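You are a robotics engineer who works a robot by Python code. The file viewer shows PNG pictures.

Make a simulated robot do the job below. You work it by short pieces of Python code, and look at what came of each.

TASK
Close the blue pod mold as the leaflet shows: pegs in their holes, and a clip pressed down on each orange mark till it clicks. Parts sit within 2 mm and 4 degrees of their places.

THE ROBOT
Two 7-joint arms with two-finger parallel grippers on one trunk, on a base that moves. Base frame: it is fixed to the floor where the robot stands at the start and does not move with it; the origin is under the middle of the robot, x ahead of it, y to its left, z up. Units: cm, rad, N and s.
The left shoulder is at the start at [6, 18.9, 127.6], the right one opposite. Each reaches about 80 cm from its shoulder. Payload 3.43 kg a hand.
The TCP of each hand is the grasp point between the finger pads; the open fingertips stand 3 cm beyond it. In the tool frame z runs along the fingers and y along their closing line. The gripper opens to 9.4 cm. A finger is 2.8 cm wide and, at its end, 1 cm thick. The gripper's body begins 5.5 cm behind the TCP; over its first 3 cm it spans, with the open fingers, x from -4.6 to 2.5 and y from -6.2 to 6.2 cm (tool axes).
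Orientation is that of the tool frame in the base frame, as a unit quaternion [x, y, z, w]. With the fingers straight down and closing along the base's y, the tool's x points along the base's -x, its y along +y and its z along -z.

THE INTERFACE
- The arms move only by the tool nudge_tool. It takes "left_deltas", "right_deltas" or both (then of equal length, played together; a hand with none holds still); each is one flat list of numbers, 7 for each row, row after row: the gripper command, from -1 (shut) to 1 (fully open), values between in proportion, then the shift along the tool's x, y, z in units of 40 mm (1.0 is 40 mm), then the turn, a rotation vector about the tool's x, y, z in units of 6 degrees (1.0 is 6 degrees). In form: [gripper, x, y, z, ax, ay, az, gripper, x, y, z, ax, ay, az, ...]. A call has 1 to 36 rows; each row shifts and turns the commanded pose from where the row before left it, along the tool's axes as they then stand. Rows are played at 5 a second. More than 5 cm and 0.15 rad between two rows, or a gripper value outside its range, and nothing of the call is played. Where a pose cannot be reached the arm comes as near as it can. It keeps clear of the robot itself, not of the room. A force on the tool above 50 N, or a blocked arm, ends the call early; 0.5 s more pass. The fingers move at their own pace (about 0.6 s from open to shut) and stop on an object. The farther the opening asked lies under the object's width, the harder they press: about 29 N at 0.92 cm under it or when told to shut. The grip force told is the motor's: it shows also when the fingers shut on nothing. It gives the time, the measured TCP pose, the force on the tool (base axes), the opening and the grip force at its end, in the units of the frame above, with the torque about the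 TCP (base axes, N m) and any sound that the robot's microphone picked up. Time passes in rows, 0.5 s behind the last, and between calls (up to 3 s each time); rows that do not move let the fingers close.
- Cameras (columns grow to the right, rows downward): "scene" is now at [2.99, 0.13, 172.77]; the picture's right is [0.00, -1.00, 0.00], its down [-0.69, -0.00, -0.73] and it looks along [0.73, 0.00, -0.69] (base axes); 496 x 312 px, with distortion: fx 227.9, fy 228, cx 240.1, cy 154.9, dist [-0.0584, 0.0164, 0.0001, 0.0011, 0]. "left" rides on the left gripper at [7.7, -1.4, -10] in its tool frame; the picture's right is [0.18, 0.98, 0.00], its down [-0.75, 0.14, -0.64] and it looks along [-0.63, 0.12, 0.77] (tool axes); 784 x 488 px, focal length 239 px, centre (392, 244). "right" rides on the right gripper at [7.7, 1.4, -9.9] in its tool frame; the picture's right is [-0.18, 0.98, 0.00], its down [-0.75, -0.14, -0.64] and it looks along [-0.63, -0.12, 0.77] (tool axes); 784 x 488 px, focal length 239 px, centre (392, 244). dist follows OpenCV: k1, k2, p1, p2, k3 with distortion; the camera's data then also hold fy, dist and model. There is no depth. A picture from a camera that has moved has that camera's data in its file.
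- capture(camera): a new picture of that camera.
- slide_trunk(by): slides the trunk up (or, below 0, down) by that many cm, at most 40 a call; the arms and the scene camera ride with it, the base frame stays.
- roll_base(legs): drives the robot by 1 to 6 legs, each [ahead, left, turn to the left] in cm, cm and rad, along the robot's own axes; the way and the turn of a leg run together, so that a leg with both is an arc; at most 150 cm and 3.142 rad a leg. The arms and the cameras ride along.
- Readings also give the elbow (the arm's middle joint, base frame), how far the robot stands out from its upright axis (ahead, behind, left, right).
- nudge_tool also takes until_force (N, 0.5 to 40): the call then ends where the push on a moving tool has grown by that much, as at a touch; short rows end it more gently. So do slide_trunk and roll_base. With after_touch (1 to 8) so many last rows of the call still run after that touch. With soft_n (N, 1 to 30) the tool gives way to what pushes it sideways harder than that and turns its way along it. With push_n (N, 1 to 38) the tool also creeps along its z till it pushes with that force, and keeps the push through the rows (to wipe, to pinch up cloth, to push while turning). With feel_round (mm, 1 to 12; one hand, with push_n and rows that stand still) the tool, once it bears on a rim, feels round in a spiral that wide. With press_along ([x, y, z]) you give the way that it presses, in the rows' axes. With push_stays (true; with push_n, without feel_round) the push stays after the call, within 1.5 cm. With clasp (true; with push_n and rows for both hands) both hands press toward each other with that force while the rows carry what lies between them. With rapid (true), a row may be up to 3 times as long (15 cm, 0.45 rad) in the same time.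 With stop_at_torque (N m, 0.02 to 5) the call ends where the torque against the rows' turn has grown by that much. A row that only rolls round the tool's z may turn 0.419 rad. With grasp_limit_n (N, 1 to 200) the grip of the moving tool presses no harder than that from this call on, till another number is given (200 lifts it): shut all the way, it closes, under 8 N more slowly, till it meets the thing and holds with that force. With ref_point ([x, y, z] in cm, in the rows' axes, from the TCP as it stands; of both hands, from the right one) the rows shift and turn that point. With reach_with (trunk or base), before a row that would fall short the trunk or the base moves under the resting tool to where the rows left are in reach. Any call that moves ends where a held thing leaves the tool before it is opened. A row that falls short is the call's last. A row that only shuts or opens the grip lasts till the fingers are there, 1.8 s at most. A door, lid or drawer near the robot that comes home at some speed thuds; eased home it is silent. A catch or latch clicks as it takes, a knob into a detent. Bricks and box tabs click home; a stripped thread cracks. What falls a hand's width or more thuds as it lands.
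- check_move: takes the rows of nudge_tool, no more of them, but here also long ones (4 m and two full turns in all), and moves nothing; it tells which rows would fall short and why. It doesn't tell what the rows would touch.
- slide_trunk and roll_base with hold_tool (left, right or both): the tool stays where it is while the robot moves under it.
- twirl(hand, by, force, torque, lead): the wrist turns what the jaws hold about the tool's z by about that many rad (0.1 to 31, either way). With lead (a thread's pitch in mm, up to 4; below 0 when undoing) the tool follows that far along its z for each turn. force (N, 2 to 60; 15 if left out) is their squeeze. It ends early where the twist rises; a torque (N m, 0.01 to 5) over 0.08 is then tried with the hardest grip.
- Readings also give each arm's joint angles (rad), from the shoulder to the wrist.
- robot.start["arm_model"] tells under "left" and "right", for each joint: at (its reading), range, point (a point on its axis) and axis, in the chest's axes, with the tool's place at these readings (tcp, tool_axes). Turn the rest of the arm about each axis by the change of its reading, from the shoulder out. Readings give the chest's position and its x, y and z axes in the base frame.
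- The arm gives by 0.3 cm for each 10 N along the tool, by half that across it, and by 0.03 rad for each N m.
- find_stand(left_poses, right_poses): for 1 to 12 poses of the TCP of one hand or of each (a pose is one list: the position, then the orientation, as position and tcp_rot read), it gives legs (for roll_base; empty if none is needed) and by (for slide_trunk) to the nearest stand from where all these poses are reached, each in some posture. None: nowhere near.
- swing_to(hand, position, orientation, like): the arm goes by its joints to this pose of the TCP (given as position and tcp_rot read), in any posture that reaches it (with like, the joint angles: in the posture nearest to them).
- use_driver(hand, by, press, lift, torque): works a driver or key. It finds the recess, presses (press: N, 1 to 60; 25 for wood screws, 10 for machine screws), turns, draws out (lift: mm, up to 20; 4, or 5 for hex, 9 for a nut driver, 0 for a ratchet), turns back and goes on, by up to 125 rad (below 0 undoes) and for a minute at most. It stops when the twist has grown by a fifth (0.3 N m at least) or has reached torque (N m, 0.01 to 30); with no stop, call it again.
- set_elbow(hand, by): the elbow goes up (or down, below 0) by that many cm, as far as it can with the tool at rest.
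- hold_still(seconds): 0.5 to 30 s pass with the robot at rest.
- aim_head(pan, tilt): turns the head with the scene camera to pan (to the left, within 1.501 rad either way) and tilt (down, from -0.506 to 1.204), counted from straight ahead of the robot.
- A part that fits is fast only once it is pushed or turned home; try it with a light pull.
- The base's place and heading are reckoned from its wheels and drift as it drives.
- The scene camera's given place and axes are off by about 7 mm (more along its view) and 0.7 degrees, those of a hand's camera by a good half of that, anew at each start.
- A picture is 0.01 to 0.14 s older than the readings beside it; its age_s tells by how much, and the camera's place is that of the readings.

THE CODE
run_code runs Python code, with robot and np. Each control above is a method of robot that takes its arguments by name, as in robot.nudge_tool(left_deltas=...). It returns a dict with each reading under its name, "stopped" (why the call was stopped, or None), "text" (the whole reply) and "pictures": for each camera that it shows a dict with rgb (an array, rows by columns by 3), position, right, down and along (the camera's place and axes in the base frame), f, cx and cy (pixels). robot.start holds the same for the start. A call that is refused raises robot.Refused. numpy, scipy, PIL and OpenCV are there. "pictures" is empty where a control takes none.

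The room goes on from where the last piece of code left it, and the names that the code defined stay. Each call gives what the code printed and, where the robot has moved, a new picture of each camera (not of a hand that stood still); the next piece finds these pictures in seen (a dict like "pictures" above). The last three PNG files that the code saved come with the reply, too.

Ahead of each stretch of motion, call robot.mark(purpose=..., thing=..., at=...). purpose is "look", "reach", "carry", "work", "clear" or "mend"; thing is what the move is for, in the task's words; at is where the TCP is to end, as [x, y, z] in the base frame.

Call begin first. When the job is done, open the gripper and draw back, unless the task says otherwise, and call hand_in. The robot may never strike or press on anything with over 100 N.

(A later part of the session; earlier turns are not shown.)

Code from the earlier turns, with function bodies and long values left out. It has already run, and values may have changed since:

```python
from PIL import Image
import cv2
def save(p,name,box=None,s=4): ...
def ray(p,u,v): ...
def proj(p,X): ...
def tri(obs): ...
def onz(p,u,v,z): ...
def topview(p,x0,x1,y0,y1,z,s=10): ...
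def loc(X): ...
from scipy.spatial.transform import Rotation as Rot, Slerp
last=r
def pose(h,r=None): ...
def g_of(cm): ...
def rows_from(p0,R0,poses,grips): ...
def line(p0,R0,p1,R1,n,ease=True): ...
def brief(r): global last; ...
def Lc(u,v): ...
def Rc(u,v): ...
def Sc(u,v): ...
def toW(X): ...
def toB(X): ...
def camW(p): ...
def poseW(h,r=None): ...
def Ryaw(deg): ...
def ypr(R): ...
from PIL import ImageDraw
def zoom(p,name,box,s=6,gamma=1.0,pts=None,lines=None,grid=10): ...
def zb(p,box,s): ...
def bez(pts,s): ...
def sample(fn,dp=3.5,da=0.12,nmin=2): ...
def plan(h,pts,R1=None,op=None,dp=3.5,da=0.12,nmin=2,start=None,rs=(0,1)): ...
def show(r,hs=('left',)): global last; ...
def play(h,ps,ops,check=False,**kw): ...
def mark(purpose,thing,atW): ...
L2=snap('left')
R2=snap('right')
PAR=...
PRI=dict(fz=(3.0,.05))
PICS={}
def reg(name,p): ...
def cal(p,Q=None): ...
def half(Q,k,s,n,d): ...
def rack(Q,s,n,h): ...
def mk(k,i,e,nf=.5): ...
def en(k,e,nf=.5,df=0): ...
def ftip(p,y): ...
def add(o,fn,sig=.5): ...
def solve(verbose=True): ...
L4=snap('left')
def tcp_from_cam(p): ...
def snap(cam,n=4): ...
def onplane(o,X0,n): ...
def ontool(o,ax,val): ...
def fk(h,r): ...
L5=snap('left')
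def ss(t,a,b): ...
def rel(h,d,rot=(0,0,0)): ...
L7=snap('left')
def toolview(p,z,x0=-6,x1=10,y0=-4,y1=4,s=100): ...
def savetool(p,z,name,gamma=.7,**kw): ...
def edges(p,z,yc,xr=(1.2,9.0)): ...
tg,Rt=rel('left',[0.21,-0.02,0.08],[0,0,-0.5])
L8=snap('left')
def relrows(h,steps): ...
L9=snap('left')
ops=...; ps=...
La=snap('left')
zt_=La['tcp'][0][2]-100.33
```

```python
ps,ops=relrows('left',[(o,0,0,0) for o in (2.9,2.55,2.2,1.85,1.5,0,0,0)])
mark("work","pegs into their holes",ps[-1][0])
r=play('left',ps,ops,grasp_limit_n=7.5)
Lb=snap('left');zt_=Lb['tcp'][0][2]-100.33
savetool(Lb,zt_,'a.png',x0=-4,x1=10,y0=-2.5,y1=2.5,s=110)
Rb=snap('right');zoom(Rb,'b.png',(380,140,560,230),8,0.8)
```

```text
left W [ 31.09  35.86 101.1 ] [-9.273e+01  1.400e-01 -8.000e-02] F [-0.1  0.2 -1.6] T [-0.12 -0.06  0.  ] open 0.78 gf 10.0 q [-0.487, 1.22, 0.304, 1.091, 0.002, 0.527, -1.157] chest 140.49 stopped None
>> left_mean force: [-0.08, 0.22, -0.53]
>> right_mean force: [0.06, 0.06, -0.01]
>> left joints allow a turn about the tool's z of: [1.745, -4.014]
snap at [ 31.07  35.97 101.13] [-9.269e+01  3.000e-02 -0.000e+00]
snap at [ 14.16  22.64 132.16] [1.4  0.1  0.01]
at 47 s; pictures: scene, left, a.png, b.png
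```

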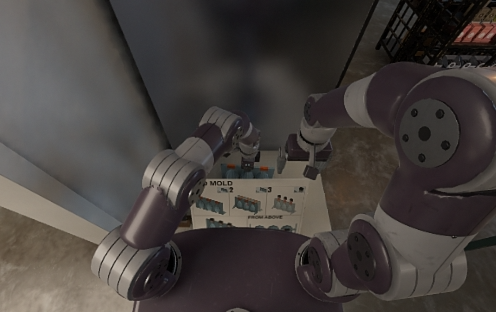

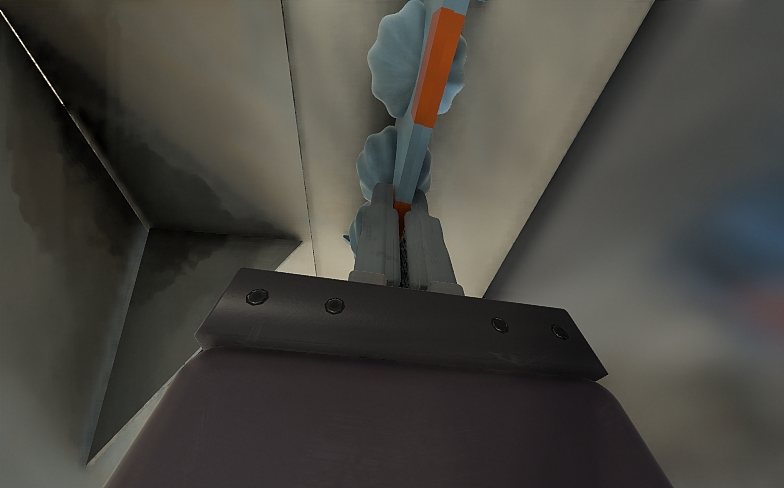

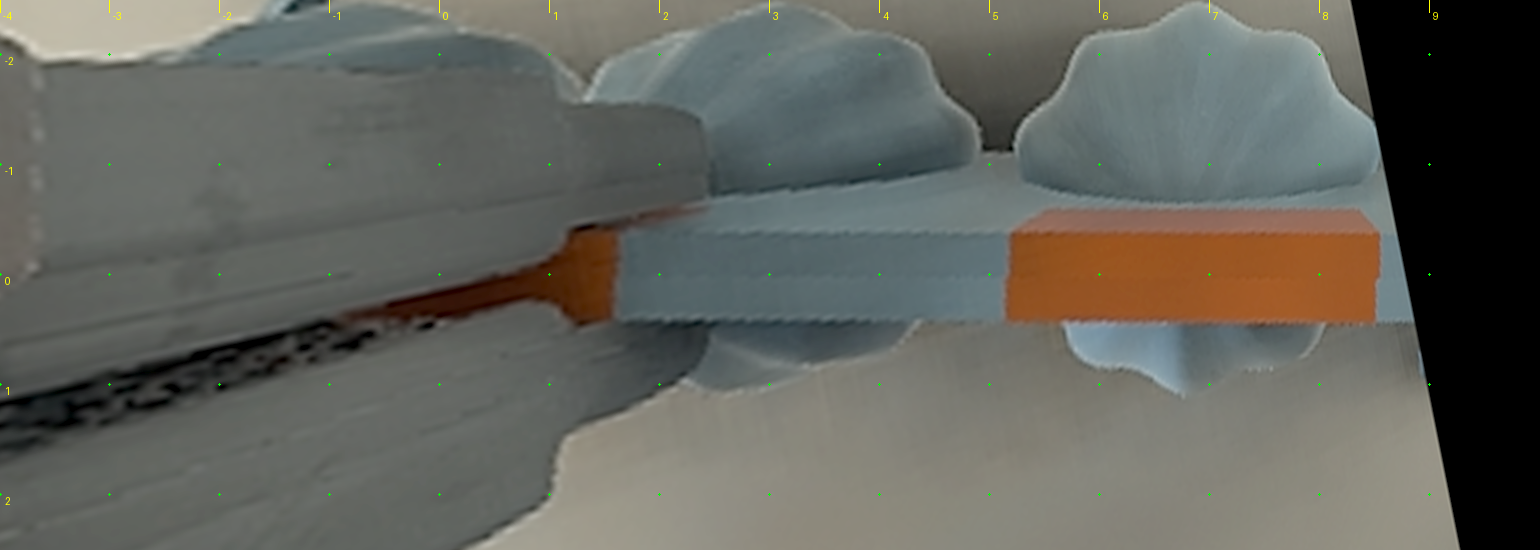

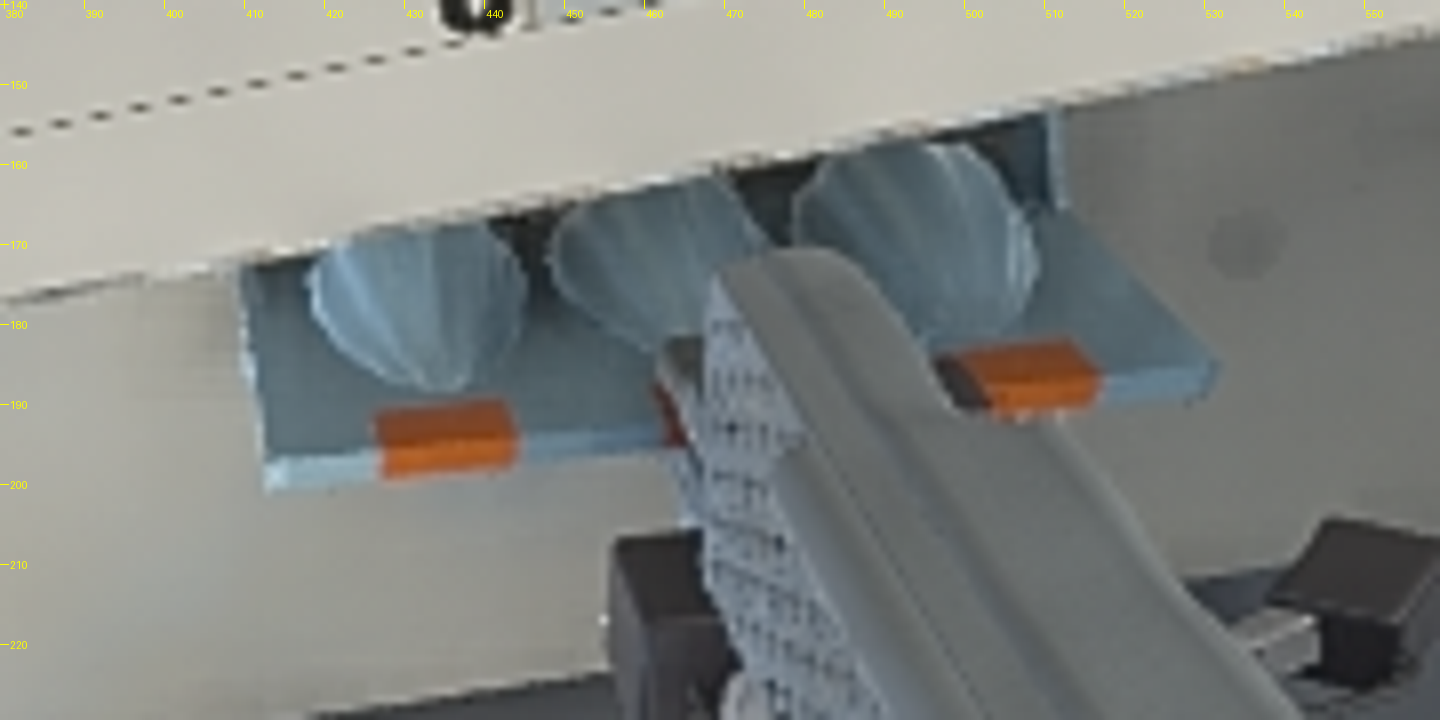

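```python
ps,ops=relrows('left',[(0,0,0,0)]*2)
mark("work","pegs into their holes",ps[-1][0])
r=play('left',ps,ops,grasp_limit_n=200)
Lc_=snap('left')
zoom(cal(L5),'a.png',(590,0,760,210),7,0.55)
zoom(cal(Lc_),'b.png',(330,0,520,260),5,0.7)
```

```text
left W [ 30.99  35.84 101.12] [-9.284e+01  2.200e-01  6.000e-02] F [ 0.1 -0.8 -2.3] T [ 0.23 -0.05 -0.02] open 0.73 gf 29.1 q [-0.489, 1.22, 0.304, 1.091, 0.002, 0.527, -1.155] chest 140.49 stopped None
>> left_mean force: [0.32, 0.06, -0.32]
>> right_mean force: [-0.28, 0.0, -0.25]
>> left joints allow a turn about the tool's z of: [1.745, -4.014]
snap at [ 31.    35.96 101.13] [-9.271e+01  5.000e-02  3.000e-02]
at 49 s; pictures: scene, a.png, b.png
```

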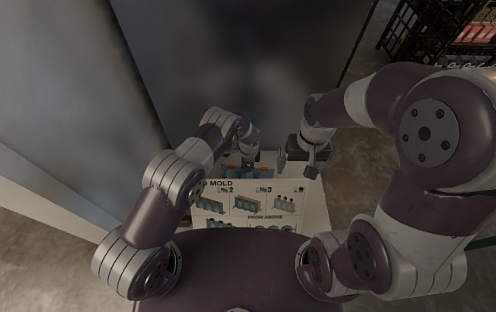

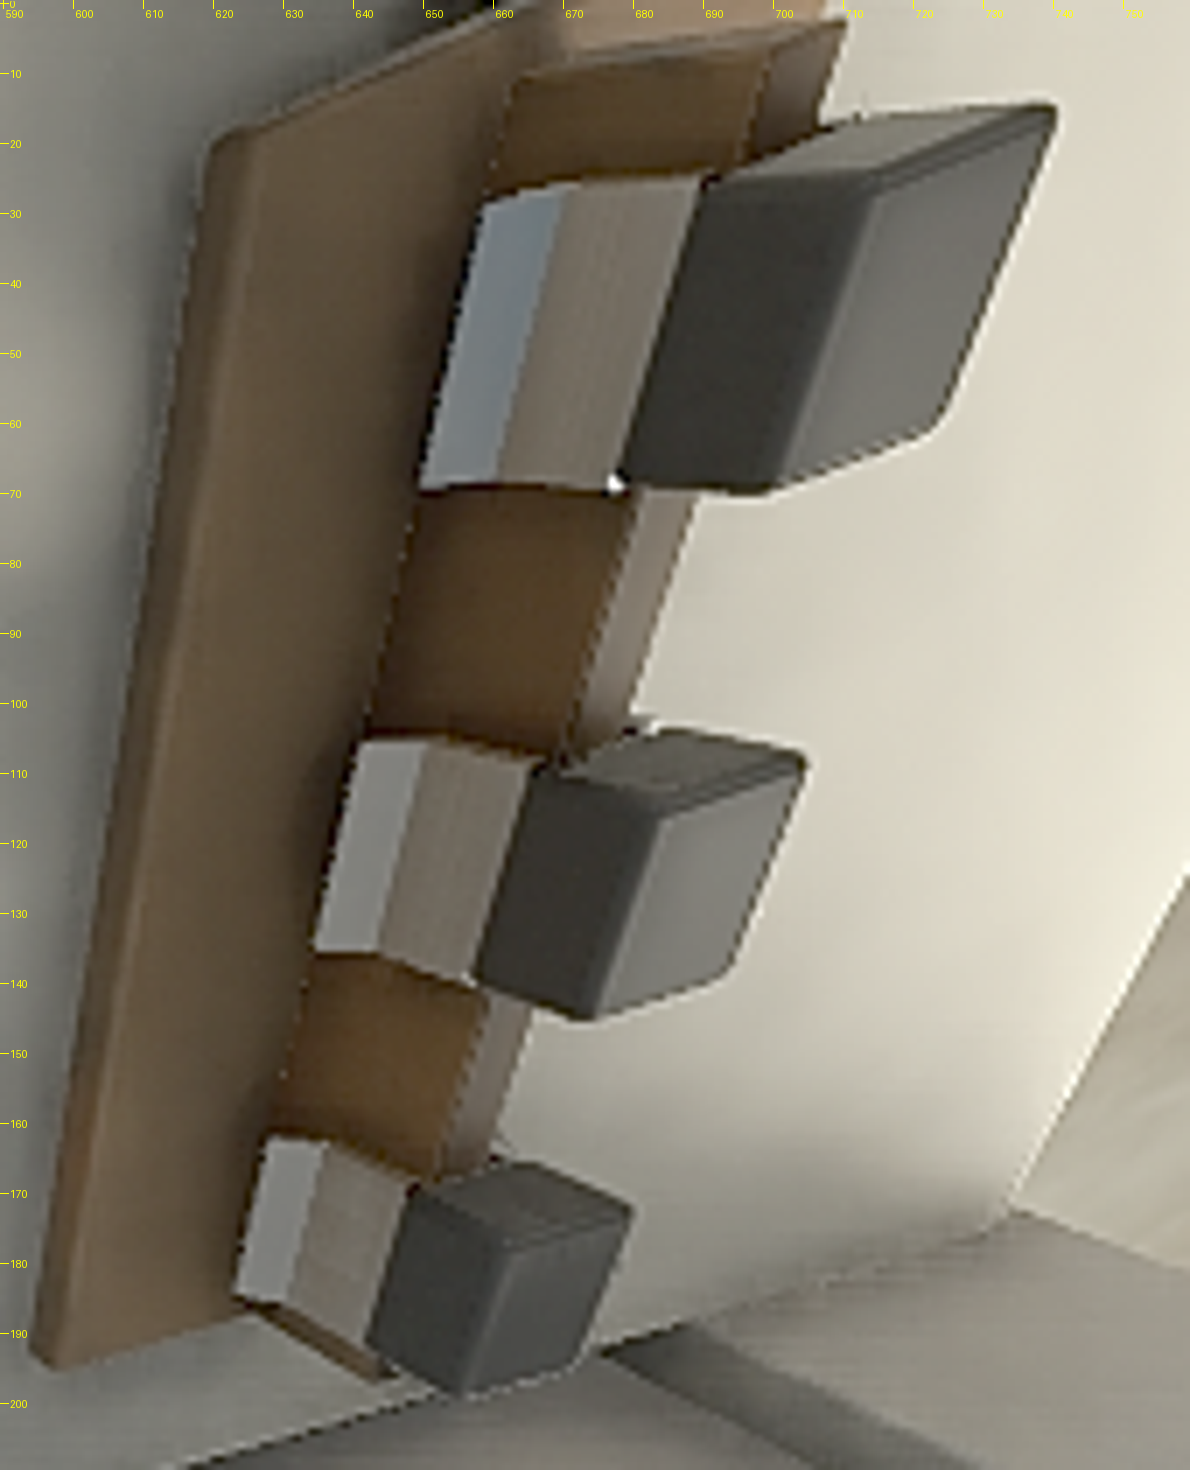

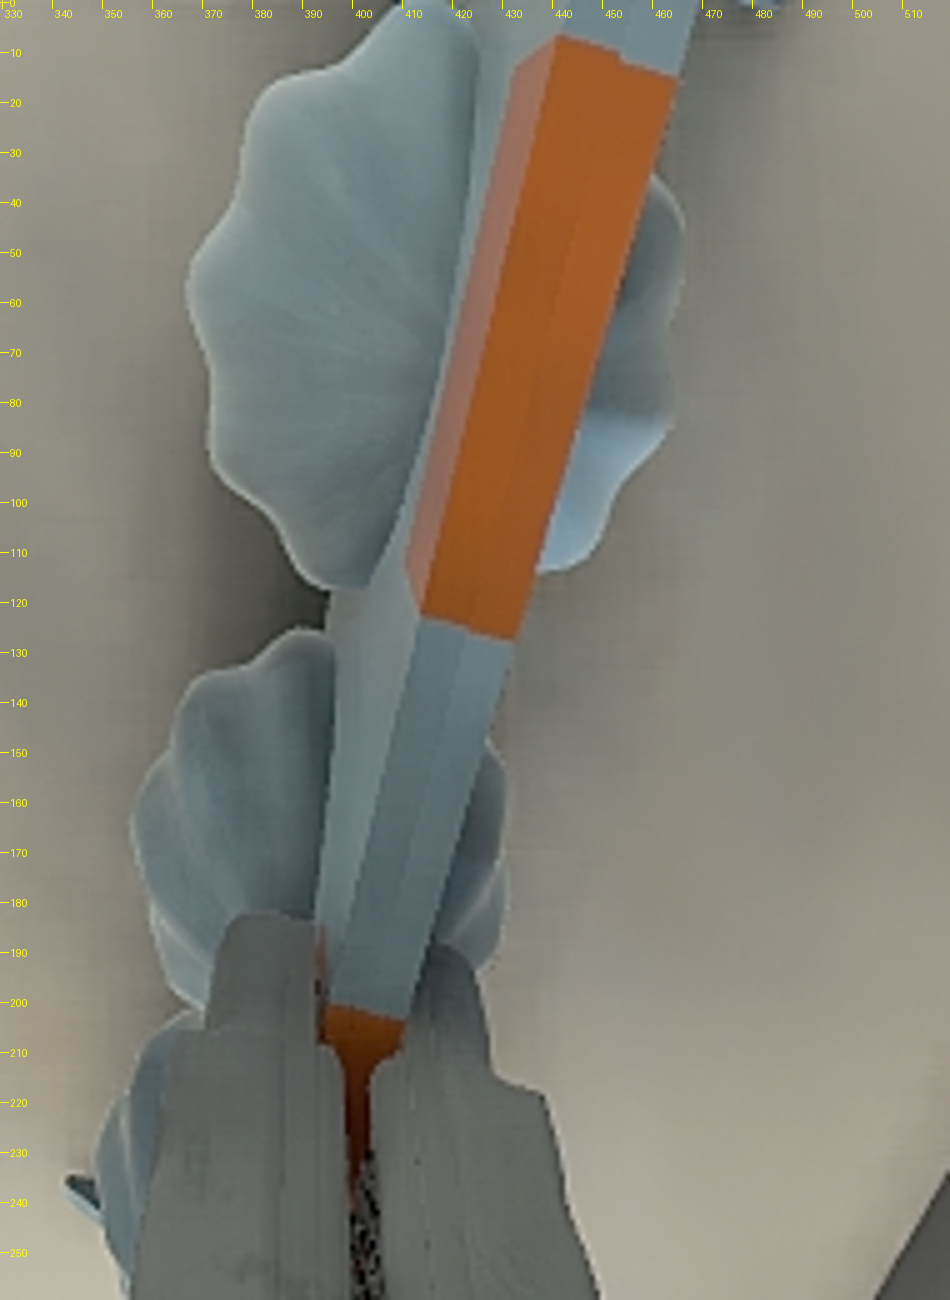

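```python
z5_=zb(L5,(590,0),7);z4_=zb(L4,(570,0),6)
PAR.update(cl=1.2,cw=.8,cb=3.3,kw=.5,kh=1.8,lw=.8,lh=1.2,n1=0,n2=0,n3=0);PRI.update(n1=(0,.05),n2=(0,.05),n3=(0,.05))
def cp(k,s,n,w,h): return lambda Q:rack(Q,Q['c%d'%k]+s*Q['cl'],Q['n%d'%k]+n*Q[w],Q[h])
keys=[(-1,1,'cw','ch'),(-1,-1,'cw','ch'),(1,-1,'cw','ch'),(1,1,'cw','ch'),(-1,1,'cw','cb'),(1,1,'cw','cb'),(-1,1,'kw','kh'),(1,1,'kw','kh'),(-1,1,'lw','lh'),(1,1,'lw','lh')]
D=[(z5_,1,[(875,180),(1062,100),(940,428),(772,497),(703,178),(622,490),(565,182),(495,485),(484,203),(420,490)]),
(z5_,2,[(657,812),(812,755),(730,975),(590,1025),(533,765),(470,985),(428,740),(378,952),(359,743),(313,950)]),
(z5_,3,[(510,1250),(637,1210),(578,1365),(462,1400),(412,1187),(364,1347),(325,1141),(287,1304),(268,1137),(234,1295)]),
(z4_,1,[(565,190),(700,135),(637,370),(520,420),(463,187),(420,415),(380,193),(342,413),(325,205),(289,418)]),
(z4_,2,[(455,655),(566,615),(520,785),(417,817),(374,622),(341,792),(303,607),(275,773),(253,609),(229,772)])]
for zf,k,l in D:
    for uv,ky in zip(l,keys): add(zf(*uv),cp(k,*ky),1.0)
z5=zb(L2,(400,35),11)
for k,l in {1:[(228,633),(366,663)],2:[(507,697),(641,728)],3:[(780,758),(912,789)]}.items():
    for uv,s_ in zip(l,(-1,1)): add(z5(*uv),cp(k,s_,-1,'lw','lh'),.7)
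PAR.update(railw=.3,railh=3)
for o,(s_,n_) in [(z5_(770,52),(-1,1)),(z5_(848,18),(-1,-1)),(z4_(503,97),(-1,1)),(z4_(560,71),(-1,-1))]: add(o,lambda Q,s_=s_,n_=n_:rack(Q,s_*Q['rl2'],n_*Q['railw'],Q['railh']),.7)
PAR['rl2']=7
solve()
for k in(1,2,3): print(k,rack(PAR,PAR['c%d'%k],PAR['n%d'%k],PAR['ch']).round(2))
ez=np.array([0,0,1]);T0=[0,0,PAR['zt']]
print('pilaster',onplane(z5_(1010,1210),T0,ez),onplane(z5_(690,1328),T0,ez),onplane(z5(1290,440),T0,ez),onplane(z5(1405,130),T0,ez))
print('leaflet',onplane(z5(97,25),T0,ez),tri([(cal(R2),716,113),(cal(L2),393.6,186.6)]))
```

```text
zt=87.965(0.318)  H=12.320(0.250)  Lh=11.472(0.051)  sp=6.958(0.037)  mw=1.697(0.012)  t=0.414(0.017)  bx=30.899(0.036)  by=62.292(0.067)  bth=0.556(0.003)  ax=31.251(0.133)  ay=36.023(0.108)  ath=0.044(0.007)  fw=1.377(0.057)  fz=3.017(0.133)  tflx=46.028(0.205)  tfly=78.553(0.235)  tfrx=47.799(0.433)  tfry=1.954(0.372)  rx=10.148(0.067)  ry=66.894(0.079)  rth=-0.029(0.004)  rl=7.430(0.033)  rw=2.411(0.023)  rh=0.521(0.280)  c1=-4.988(0.036)  c2=-0.003(0.038)  c3=5.006(0.047)  ch=4.749(0.272)  h1s=-10.498(0.143)  h1d=2.929(0.256)  h2s=10.247(0.145)  h2d=6.850(0.281)  leftr0=0.003(0.002)  leftt0=-0.360(0.045)  leftr1=0.010(0.002)  leftt1=0.077(0.101)  leftr2=-0.004(0.003)  leftt2=0.434(0.122)  rightr0=-0.000(0.004)  rightt0=0.036(0.187)  rightr1=0.007(0.003)  rightt1=0.146(0.221)  rightr2=0.004(0.004)  rightt2=-0.241(0.222)  lpx=21.510(0.098)  lpy=57.217(0.073)  cl=1.171(0.011)  cw=0.607(0.013)  cb=3.291(0.275)  kw=0.583(0.048)  kh=1.923(0.281)  lw=0.877(0.037)  lh=1.408(0.281)  n1=0.007(0.024)  n2=0.011(0.023)  n3=-0.000(0.030)  railw=0.275(0.017)  railh=3.124(0.274)  rl2=6.937(0.041)
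rms 0.5889728143992532
74 L4 [373.4 179.9] [1.5 0.9]
1 [10.3  61.91 92.71]
2 [10.16 66.89 92.71]
3 [10.   71.9  92.71]
pilaster [-0.70858884 76.88639001 87.96541692] [ 2.95703829 77.50340173 87.96541692] [ 3.05685401 77.55670288 87.96541692] [-0.98523559 77.14595764 87.96541692]
leaflet [ 2.3480975  56.50731673 87.96541692] (array([ 17.57,  57.09, 114.27]), [0.08, 0.08])
at 49 s; pictures: none, as the robot has not moved
```

```python
def Rgrip(th,side,tilt):  # th: edge direction (rad from Y), side +1: camera on the +Y side, tilt: top of hand toward +Y
    return Rot.from_euler('z',-th)*Rot.from_euler('x',-tilt,degrees=True)*Ryaw(-90*side)
def boxp(x,y,z,n=6): return np.array([[a,b,c] for a in np.linspace(*x,n) for b in np.linspace(*y,n) for c in np.linspace(*z,n)])
HAND=np.vstack([boxp((-1.4,1.4),(-3,3),(-5.5,3)),boxp((-4.6,2.5),(-6,6),(-13,-5.5),9),boxp((6.3,10.5),(-3.2,.4),(-13,-9)),
 [[4.7*np.cos(a),4.7*np.sin(a),z] for a in np.linspace(0,6.28,20) for z in np.linspace(-25,-13,9)]])
LEAF=np.array([[2.4+15.2*t+.03*(57-y),y-.55*(1-t),88+26.3*t] for t in np.linspace(0,1,40) for y in np.linspace(15,57.1,60)])
from scipy.spatial import cKDTree
LT=cKDTree(LEAF)
def clear(ps):
    m=[]
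    for p,R in ps:
        X=p+R.apply(HAND);m.append([LT.query(X)[0].min(),(77.3+.028*X[:,0]-X[:,1]).min(),(46.5-X[:,0]).min()])
    m=np.min(m,0).round(1);print('rows',len(ps),'clear of leaflet, wall, fridge',m);return m.min()
MOLD=dict(x=31.02,y=35.9,th=np.radians(2.7),z=100.3)
p0,R0=poseW('left')
ps=[(p0,R0)];ops=[3.0]
q,o=plan('left',[p0+[0,0,6],[31.2,38,107.5],[31,52,107.5]],Rgrip(.02,1,6),op=3.0,dp=2.8);ps+=q;ops+=o
print([p.round(1) for p,_ in ps])
if clear(ps)>1.5:
    mark("clear","blue pod mold",ps[-1][0])
    r=play('left',ps,ops)
    Ld=snap('left')
    zoom(cal(Ld),'a.png',(340,90,480,290),7,0.7)
```

```text
[array([ 31. ,  35.8, 101.1]), array([ 31. ,  35.9, 102. ]), array([ 31. ,  35.9, 103.1]), array([ 31. ,  36.2, 104.1]), array([ 31. ,  36.7, 105.1]), array([ 31. ,  37.5, 105.9]), array([ 31.1,  38.7, 106.6]), array([ 31.1,  40.3, 107. ]), array([ 31.1,  42.4, 107.3]), array([ 31.1,  44.9, 107.4]), array([ 31.1,  47.4, 107.5]), array([ 31. ,  49.9, 107.5]), array([ 31. ,  52. , 107.5])]
rows 13 clear of leaflet, wall, fridge [ 6.5 14.2  9.3]
left W [ 30.79  51.87 107.26] [-9.105e+01 -9.000e-02 -6.040e+00] F [-0.1  0.   0.7] T [-0.03  0.03 -0.01] open 3.03 gf 0.0 q [-0.099, 0.906, 0.386, 1.454, 0.276, 0.4, -1.768] chest 140.57 stopped None
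>> left joints allow a turn about the tool's z of: [1.222, -4.712]
snap at [ 30.94  51.82 107.41] [-90.98  -0.1   -6.1 ]
at 53 s; pictures: scene, left, a.png
```

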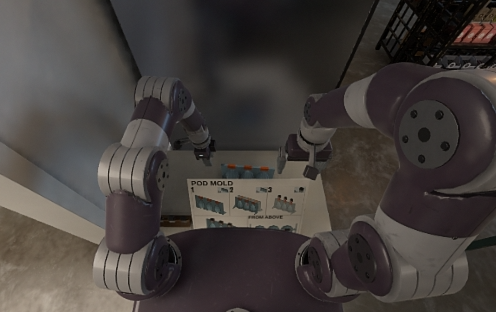

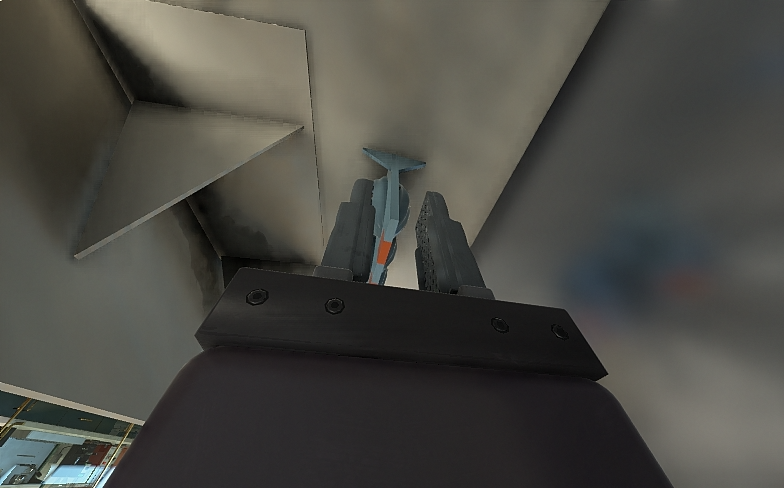

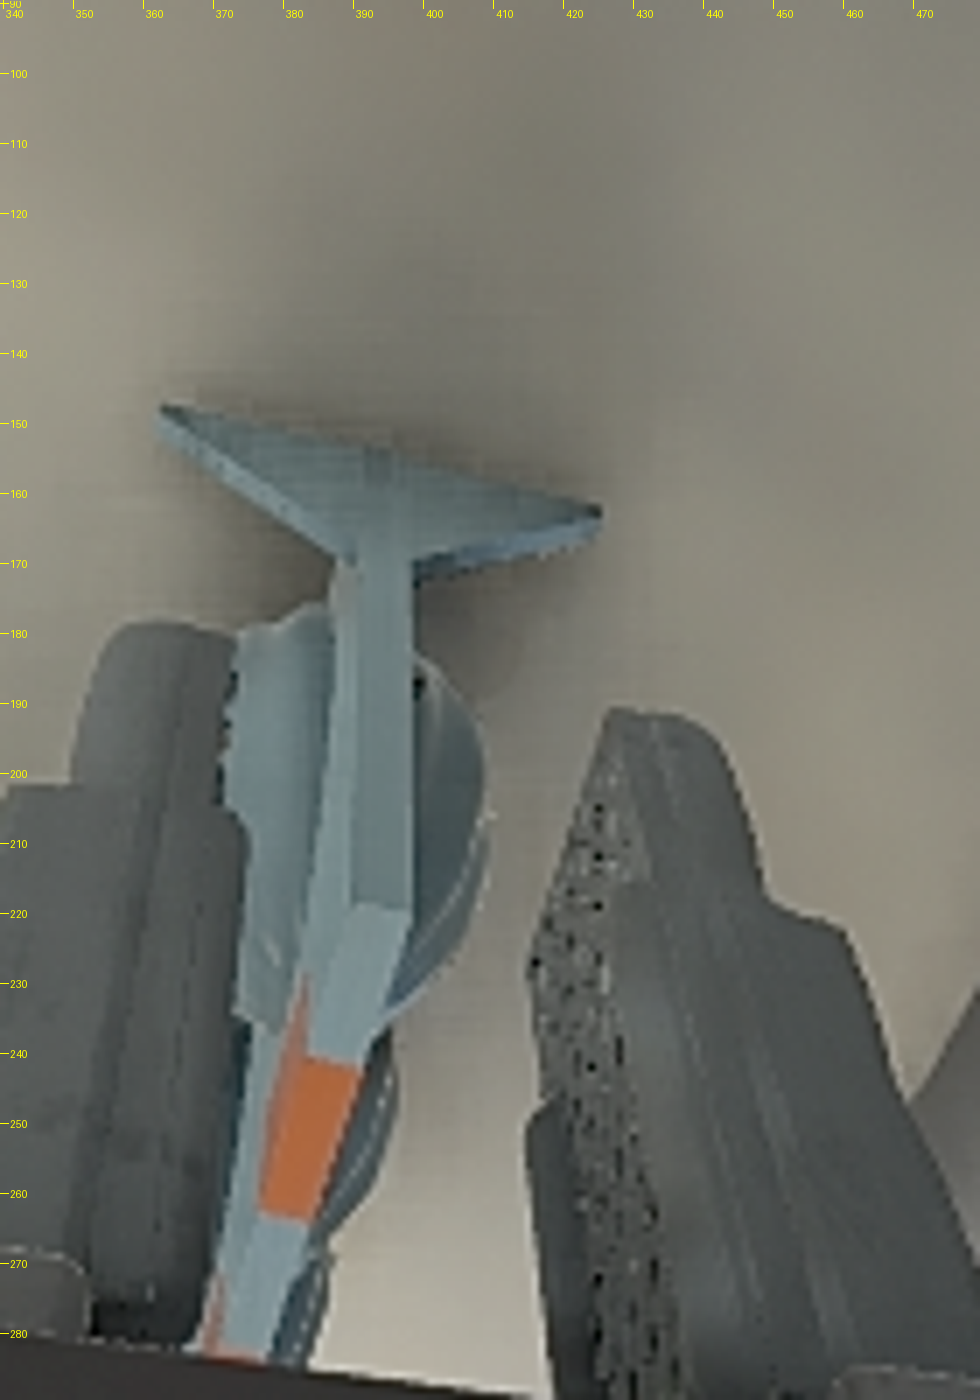

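```python
def clip_top(k): return rack(PAR,PAR['c%d'%k],PAR['n%d'%k],PAR['ch'])
def tcp_for(top,R): return np.array(top)-[0,0,.68]-R.apply([0,0,2.3])
Rg=Rgrip(PAR['rth'],1,10);tg=tcp_for(clip_top(1),Rg)+[0,0,3.0]
ps,ops=plan('left',[[31,66,107.5],[20,65,107],[10.3,62.6,106],tg],Rg,op=3.0,dp=3.0,rs=(0,.6))
play('left',ps,ops,check=True)
if clear(ps)>1.5:
    mark("reach","first clip",tg)
    r=play('left',ps,ops)
    Le=snap('left');print(tg)
    def headlines(k):
        c=[cp(k,s,n,'cw','ch')(PAR) for s,n in((-1,1),(-1,-1),(1,-1),(1,1),(-1,1))];return [np.array(c)]
    zoom(cal(Le),'a.png',(330,20,500,280),5,0.6,lines=headlines(1)+headlines(2))
```

```text
every row is in reach
rows 14 clear of leaflet, wall, fridge [2.  1.5 9.8]
at 53 s; pictures: scene
```

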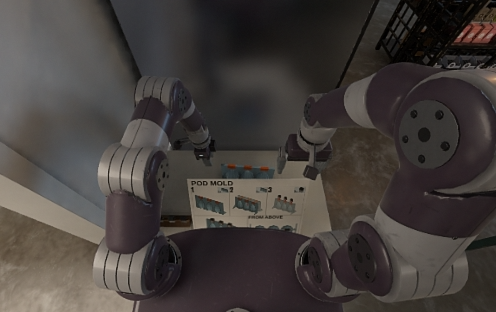

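```python
ps,ops=plan('left',[[31,64.5,107.5],[22,63,107],[10.3,62.5,106],tg],Rg,op=3.0,dp=2.8,rs=(0,.6))
def headlines(k):
    c=[cp(k,s,n,'cw','ch')(PAR) for s,n in((-1,1),(-1,-1),(1,-1),(1,1),(-1,1))];return [np.array(c)]
if clear(ps)>1.5:
    mark("reach","first clip",tg)
    r=play('left',ps,ops)
    Le=snap('left');print(tg)
    zoom(cal(Le),'a.png',(330,20,500,280),5,0.6,lines=headlines(1)+headlines(2))
```

```text
rows 15 clear of leaflet, wall, fridge [1.6 2.5 9.7]
left W [10.61 62.14 97.24] [-88.06  -0.34 -10.04] F [ 1.2 -0.   0.4] T [ 0.   -0.04  0.  ] open 3.03 gf 0.1 q [0.346, 0.433, 1.632, 1.033, 1.03, 0.194, -2.934] chest 140.58 stopped None
>> left joints allow a turn about the tool's z of: [0.175, -6.283]
snap at [10.66 62.23 97.28] [-88.22  -0.33 -10.26]
[10.28687675 62.30714583 97.29968006]
at 57 s; pictures: scene, left, a.png
```

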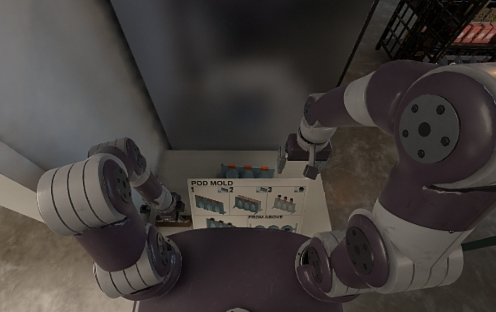

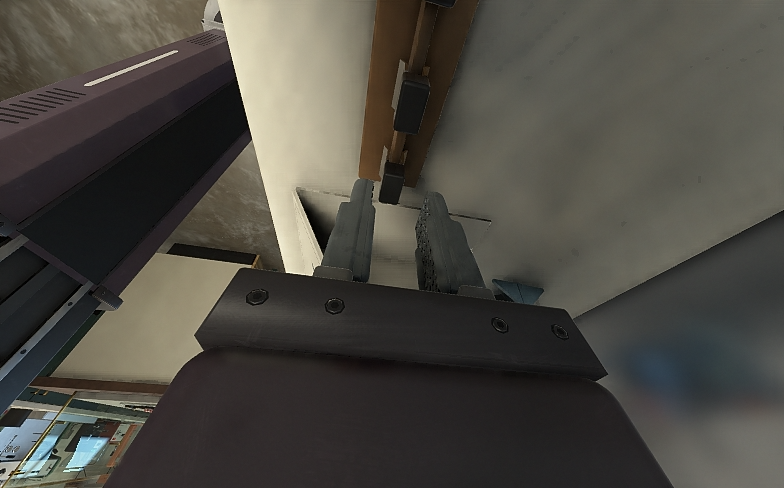

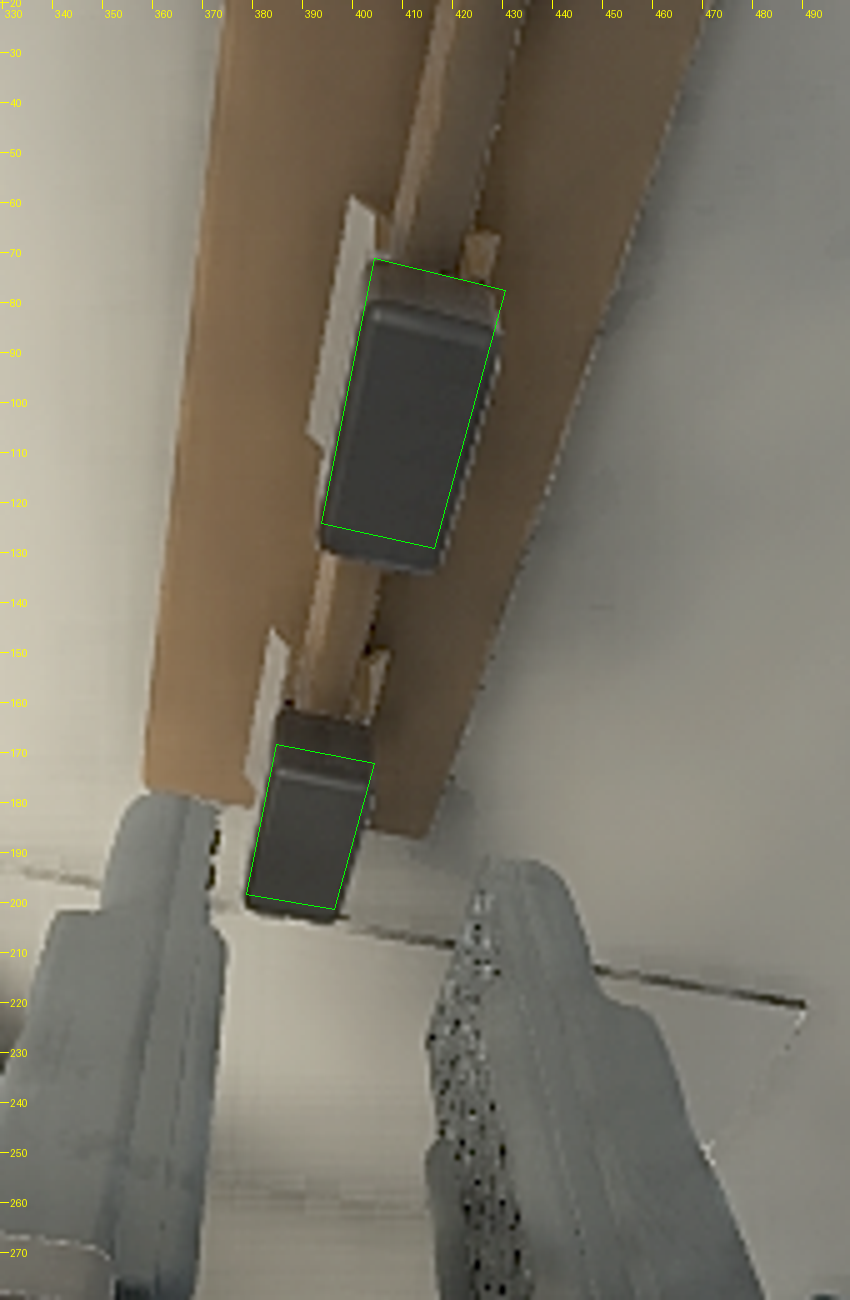

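```python
reg('Le',Le);ze=zb(Le,(330,20),5)
for k,l in {2:[(368,305),(503,330),(438,577),(318,553)],1:[(274,768),(372,783),(338,925),(243,910)]}.items():
    for uv,(s_,n_) in zip(l,[(1,-1),(1,1),(-1,1),(-1,-1)]): add(ze(*uv),cp(k,s_,n_,'cw','ch'),1.0)
for k,uv,s_,n_ in [(2,(351,193),1,-1),(2,(500,233),1,1),(2,(306,432),-1,-1),(1,(272,625),1,-1),(1,(390,650),1,1)]: add(ze(*uv),cp(k,s_,n_,'lw','lh'),.8)
for o,(s_,n_) in [(ze(143,788),(-1,-1)),(ze(427,840),(-1,1))]: add(o,lambda Q,s_=s_,n_=n_:rack(Q,s_*Q['rl'],n_*Q['rw'],Q['rh']))
add(ze(806,1007),lambda Q:[Q['lpx'],Q['lpy'],Q['zt']+.1])
for n in PICS:
    for i in range(3): PRI[f'{n}t{i}']=(0,.07)
solve()
for k in(1,2,3): print(k,clip_top(k).round(2))
Rg=Rgrip(PAR['rth'],1,10);tg=tcp_for(clip_top(1),Rg);print(tg)
ps,ops=plan('left',[tg],Rg,op=2.4,dp=1)
play('left',ps,ops,check=True);clear(ps)
```

```text
zt=88.029(0.178)  H=12.370(0.112)  Lh=11.460(0.050)  sp=6.948(0.034)  mw=1.694(0.011)  t=0.414(0.017)  bx=30.869(0.032)  by=62.206(0.055)  bth=0.556(0.003)  ax=31.251(0.127)  ay=35.953(0.104)  ath=0.044(0.007)  fw=1.428(0.052)  fz=2.988(0.131)  tflx=46.022(0.156)  tfly=78.479(0.159)  tfrx=47.895(0.397)  tfry=1.776(0.323)  rx=10.168(0.054)  ry=66.775(0.061)  rth=-0.030(0.004)  rl=7.413(0.032)  rw=2.415(0.019)  rh=0.594(0.079)  c1=-4.962(0.031)  c2=0.005(0.031)  c3=5.010(0.043)  ch=4.792(0.077)  h1s=-10.499(0.141)  h1d=2.911(0.250)  h2s=10.243(0.145)  h2d=6.849(0.273)  leftr0=0.003(0.002)  leftt0=-0.339(0.050)  leftr1=0.009(0.002)  leftt1=0.058(0.104)  leftr2=-0.005(0.003)  leftt2=0.311(0.111)  rightr0=-0.001(0.004)  rightt0=0.004(0.187)  rightr1=0.006(0.003)  rightt1=0.194(0.225)  rightr2=0.003(0.003)  rightt2=-0.324(0.224)  lpx=21.483(0.054)  lpy=57.125(0.052)  cl=1.170(0.010)  cw=0.614(0.011)  cb=3.346(0.083)  kw=0.582(0.047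)  kh=1.969(0.101)  lw=0.859(0.018)  lh=1.435(0.083)  n1=-0.002(0.019)  n2=0.011(0.020)  n3=0.001(0.030)  railw=0.274(0.017)  railh=3.181(0.084)  rl2=6.914(0.038)
rms 0.6081383297225722
27 L3 [588.5   5.5] [ 0.1 -1.1]
74 L4 [373.4 179.9] [1.8 0.9]
1 [10.31 61.82 92.82]
2 [10.18 66.78 92.82]
3 [10.02 71.78 92.82]
[10.30169299 62.21451672 94.40530753]
every row is in reach
rows 4 clear of leaflet, wall, fridge [ 1.7  2.8 29.8]
at 57 s; pictures: scene
```

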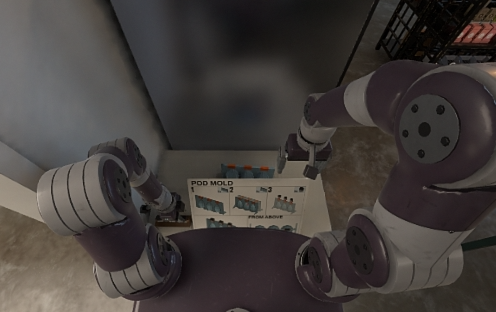

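```python
CUR={}
_poseW=poseW
def poseW(h,r=None):
    if r is None and h in CUR and CUR[h][0] is last: return CUR[h][1]
    return _poseW(h,r)
_snap=snap
def snap(cam,n=4):
    p=_snap(cam,n)
    if cam!='scene': CUR[cam]=(last,p['tcp'])
    return p
mark("reach","first clip",tg)
r=robot.slide_trunk(by=-2.8);show(r)
Lf=snap('left')
zoom(cal(Lf),'a.png',(330,20,500,280),5,0.6,lines=headlines(1)+headlines(2))
if np.linalg.norm(Lf['tcp'][0]-tg)<.7 and not r['stopped']:
    ps,ops=plan('left',[tg],Rg,op=2.0,dp=1);ps+=[ps[-1]]*2;ops+=[0,0]
    r=play('left',ps,ops)
    Lg=snap('left')
    zoom(cal(Lg),'b.png',(330,20,500,280),5,0.6,lines=headlines(1)+headlines(2))
```

```text
left W [10.52 62.38 94.48] [-88.06  -0.34 -10.04] F [0.2 0.  0.9] T [-0.02  0.01 -0.03] open 3.03 gf 0.0 q [0.349, 0.429, 1.63, 1.04, 1.031, 0.194, -2.939] chest 137.57 stopped None
snap at [10.6  62.22 94.47] [-88.08  -0.39  -9.98]
left W [10.13 62.24 94.44] [-88.74  -0.12 -10.25] F [-0.2  0.1  0.7] T [-0.   -0.03 -0.01] open 1.28 gf 28.7 q [0.353, 0.428, 1.637, 1.037, 1.026, 0.195, -2.946] chest 137.57 stopped None
>> left_mean force: [0.11, 0.31, 0.18]
>> right_mean force: [-0.14, -0.47, 0.23]
>> left joints allow a turn about the tool's z of: [0.175, -6.283]
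snap at [10.32 62.27 94.42] [-88.72  -0.16 -10.21]
at 59 s; pictures: scene, right, left, a.png, b.png
```

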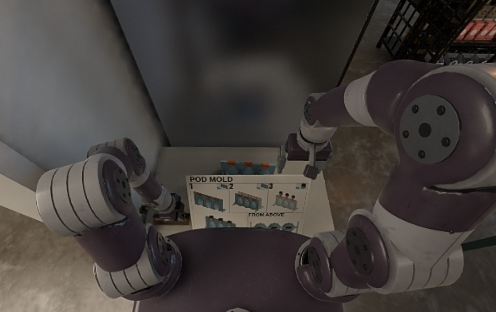

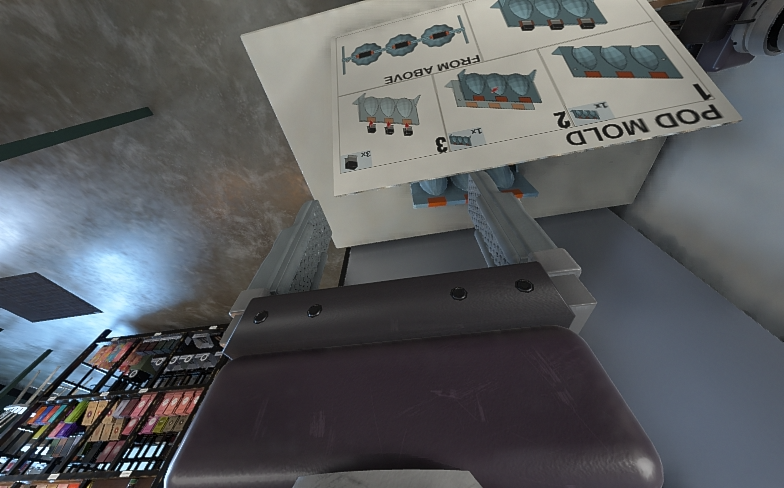

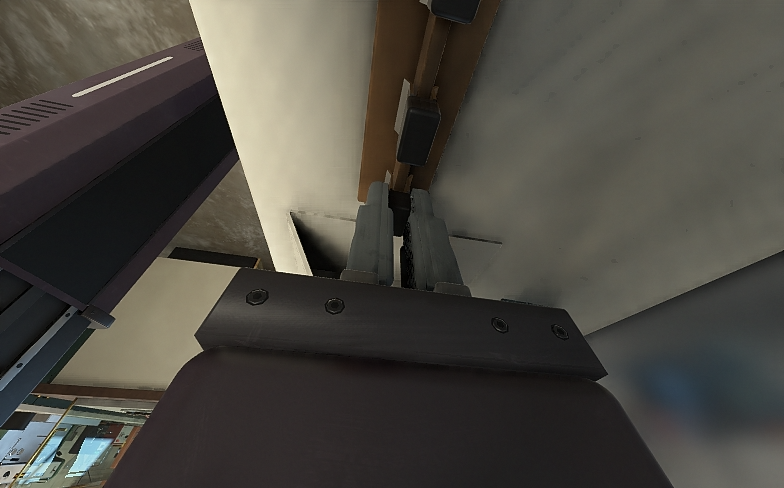

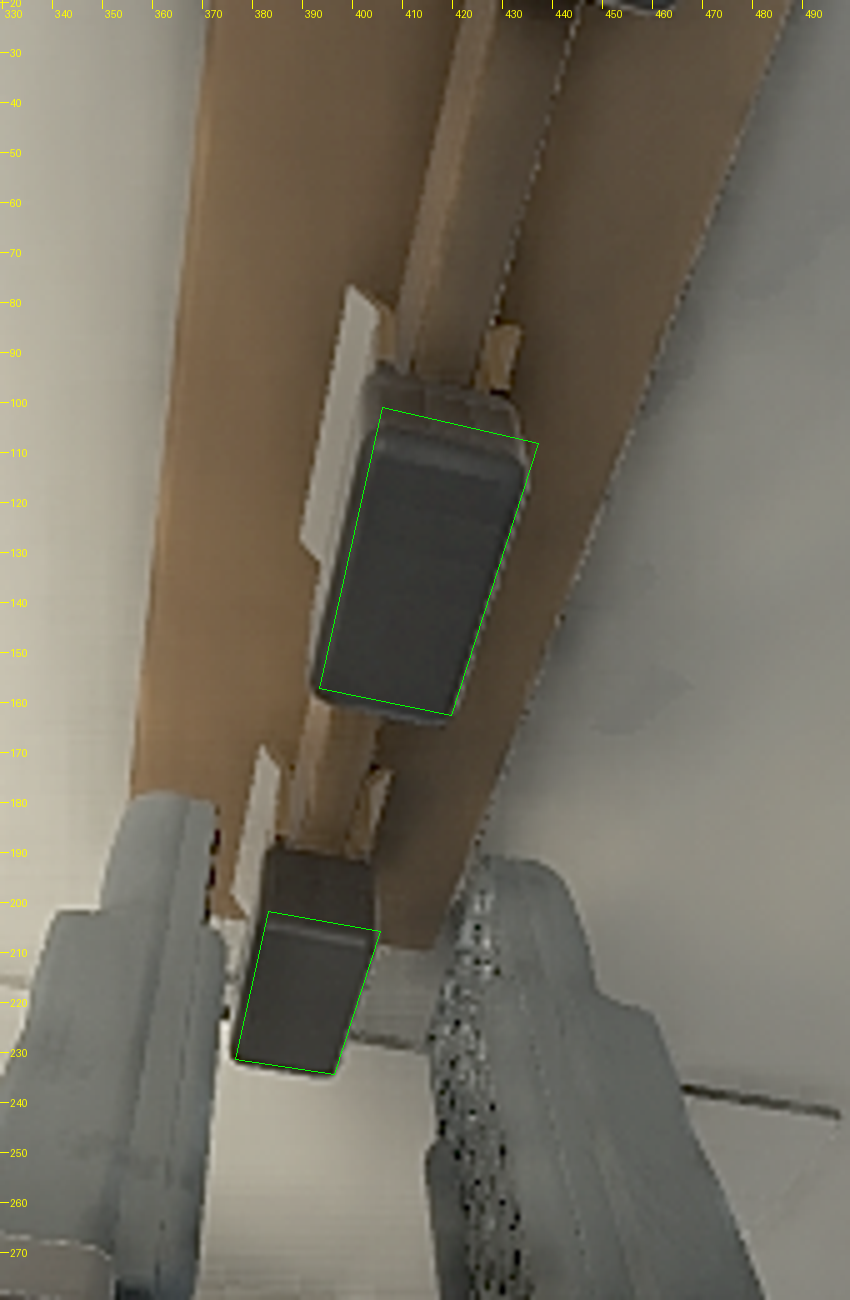

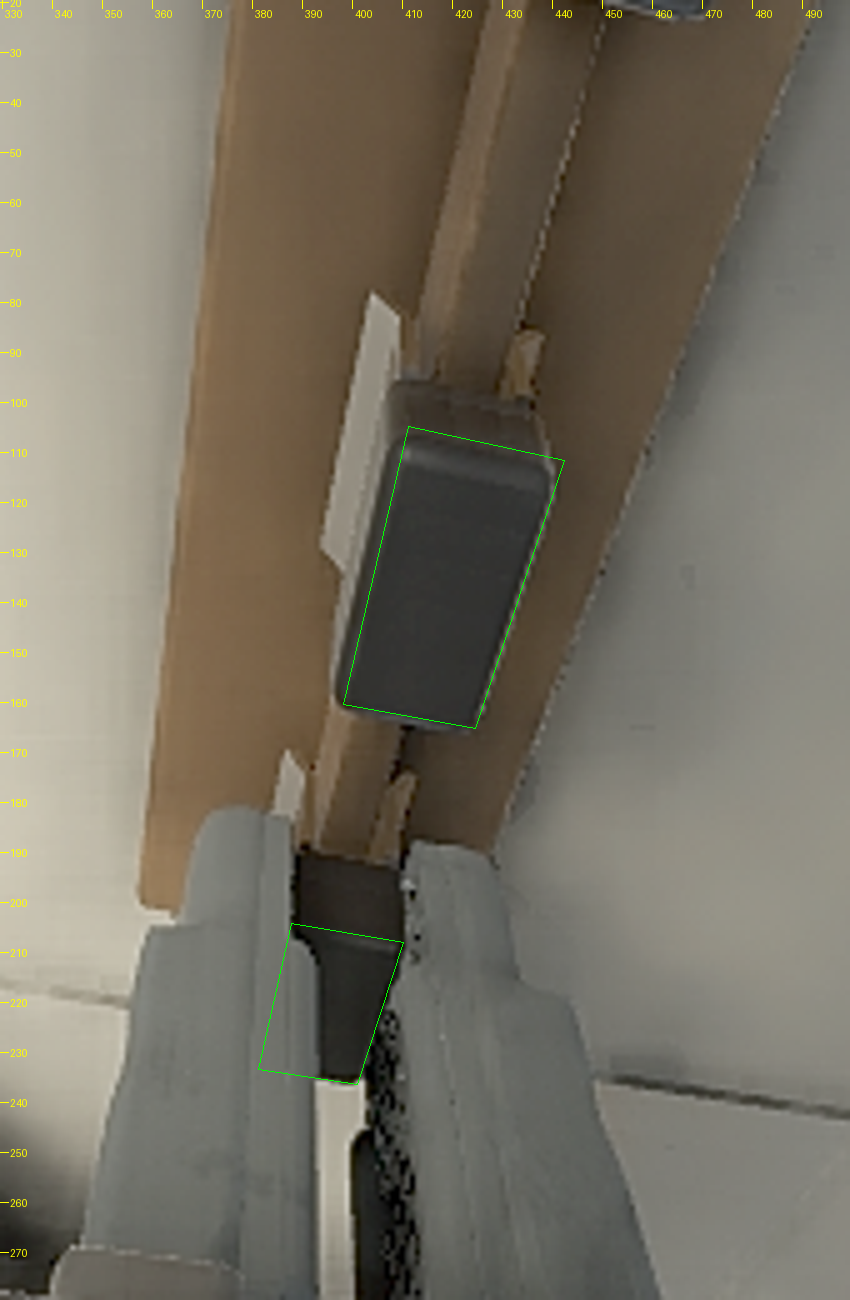

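```python
from scipy.interpolate import PchipInterpolator
def flow(h,wps,e0,dp=3.0,da=.13,v0=.8,v1=.8,acc=.6):
    # wps: (x,y,z,yaw,tilt about X) ; e0: yaw,tilt now
    p0,R0=poseW(h);Wp=np.array([[*p0,*e0]]+[list(w) for w in wps],float)
    dl=np.maximum(np.linalg.norm(np.diff(Wp[:,:3],axis=0),axis=1),np.radians(np.linalg.norm(np.diff(Wp[:,3:],axis=0),axis=1))/da*dp)
    s=np.r_[0,np.cumsum(dl)];f=PchipInterpolator(s,Wp);sg=np.linspace(0,s[-1],2000);Fq=f(sg)
    L=np.r_[0,np.cumsum(np.maximum(np.linalg.norm(np.diff(Fq[:,:3],axis=0),axis=1),np.radians(np.linalg.norm(np.diff(Fq[:,3:],axis=0),axis=1))/da*dp))]
    v=np.minimum(dp,np.minimum(np.sqrt((v0*.6)**2+2*acc*L),np.sqrt((v1*.4)**2+2*acc*(L[-1]-L))))
    T=np.r_[0,np.cumsum(np.diff(L)/((v[1:]+v[:-1])/2))];n=int(np.ceil(T[-1]))
    out=f(np.interp(np.arange(1,n+1)/n*T[-1],T,sg))
    return [(w[:3],RYT(w[3],w[4])) for w in out]
def RYT(yaw,tilt): return Rot.from_euler('x',-tilt,degrees=True)*Ryaw(yaw)
def mark_top(i): return np.array([MOLD['x']+i*PAR['sp']*np.sin(MOLD['th']),MOLD['y']+i*PAR['sp']*np.cos(MOLD['th']),MOLD['z']])
MOLD['z']=100.4;MOLD['y']=35.8
Rp=Rgrip(MOLD['th'],1,10.2);tg=tcp_for(mark_top(0)+[0,0,4.4],Rp);print(tg)
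p0,R0=poseW('left')
ps=flow('left',[(*(p0+[0,0,2.8]),-88.7,10.2),(13,62.7,103,-88.7,10.2),(22,62.9,107,-90,10.2),(29.5,58,108,-92,10.2),(31.3,46,108,-92.7,10.2),(*tg,-92.7,10.2)],(-88.7,10.2))
ps[-1]=(tg,Rp);ps[-2]=(ps[-2][0],Rp);ps.append(ps[-1])
play('left',ps,[0]*len(ps),check=True)
if clear(ps)>1.4:
    mark("carry","first clip",tg)
    r=play('left',ps,[0]*len(ps))
    Lh=snap('left')
    def wview(p,z,c,name,hx=2.5,hy=8,s=90,gamma=.7):
        xs=np.arange(c[0]-hx,c[0]+hx,1/s);ys=np.arange(c[1]-hy,c[1]+hy,1/s);X,Y=np.meshgrid(xs,ys,indexing='ij')
        uv=proj(cal(p),np.stack([X.ravel(),Y.ravel(),np.full(X.size,z)],1)).astype(np.float32)
        a=cv2.remap(p['rgb'],uv[:,0].reshape(X.shape),uv[:,1].reshape(X.shape),cv2.INTER_CUBIC)
        im=Image.fromarray(((a/255)**gamma*255).astype(np.uint8));d=ImageDraw.Draw(im)
        for y in range(int(np.ceil(ys[0])),int(ys[-1])+1):
            d.text(((y-ys[0])*s,3),str(y),fill=(255,255,0))
            for x in range(int(np.ceil(xs[0])),int(xs[-1])+1):
                u,v=(y-ys[0])*s,(x-xs[0])*s;d.ellipse([u-1,v-1,u+1,v+1],fill=(0,255,0));d.text((3,v),str(x),fill=(255,255,0))
        im.save(name)
    def marklines():
        e=np.array([np.sin(MOLD['th']),np.cos(MOLD['th']),0]);n=np.array([e[1],-e[0],0])
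        return [np.array([mark_top(i)+s*PAR['mw']*e+k*PAR['t']*n for s,k in((-1,1),(-1,-1),(1,-1),(1,1),(-1,1))]) for i in(-1,0,1)]
    zoom(cal(Lh),'a.png',(330,20,500,290),5,0.7,lines=marklines())
```

```text
[ 31.03918622  36.20684275 106.3836499 ]
every row is in reach
rows 22 clear of leaflet, wall, fridge [1.9 2.3 9.1]
left W [ 31.04  36.19 106.39] [-92.59   0.61  -9.9 ] F [-0.6 -0.4 -0.1] T [-0.    0.04  0.  ] open 1.28 gf 29.1 q [-0.412, 0.829, 0.628, 1.079, 0.307, 0.569, -1.485] chest 137.66 stopped None
>> left joints allow a turn about the tool's z of: [1.571, -4.538]
snap at [ 31.21  36.24 106.43] [-92.62   0.59  -9.85]
at 65 s; pictures: scene, left, a.png
```

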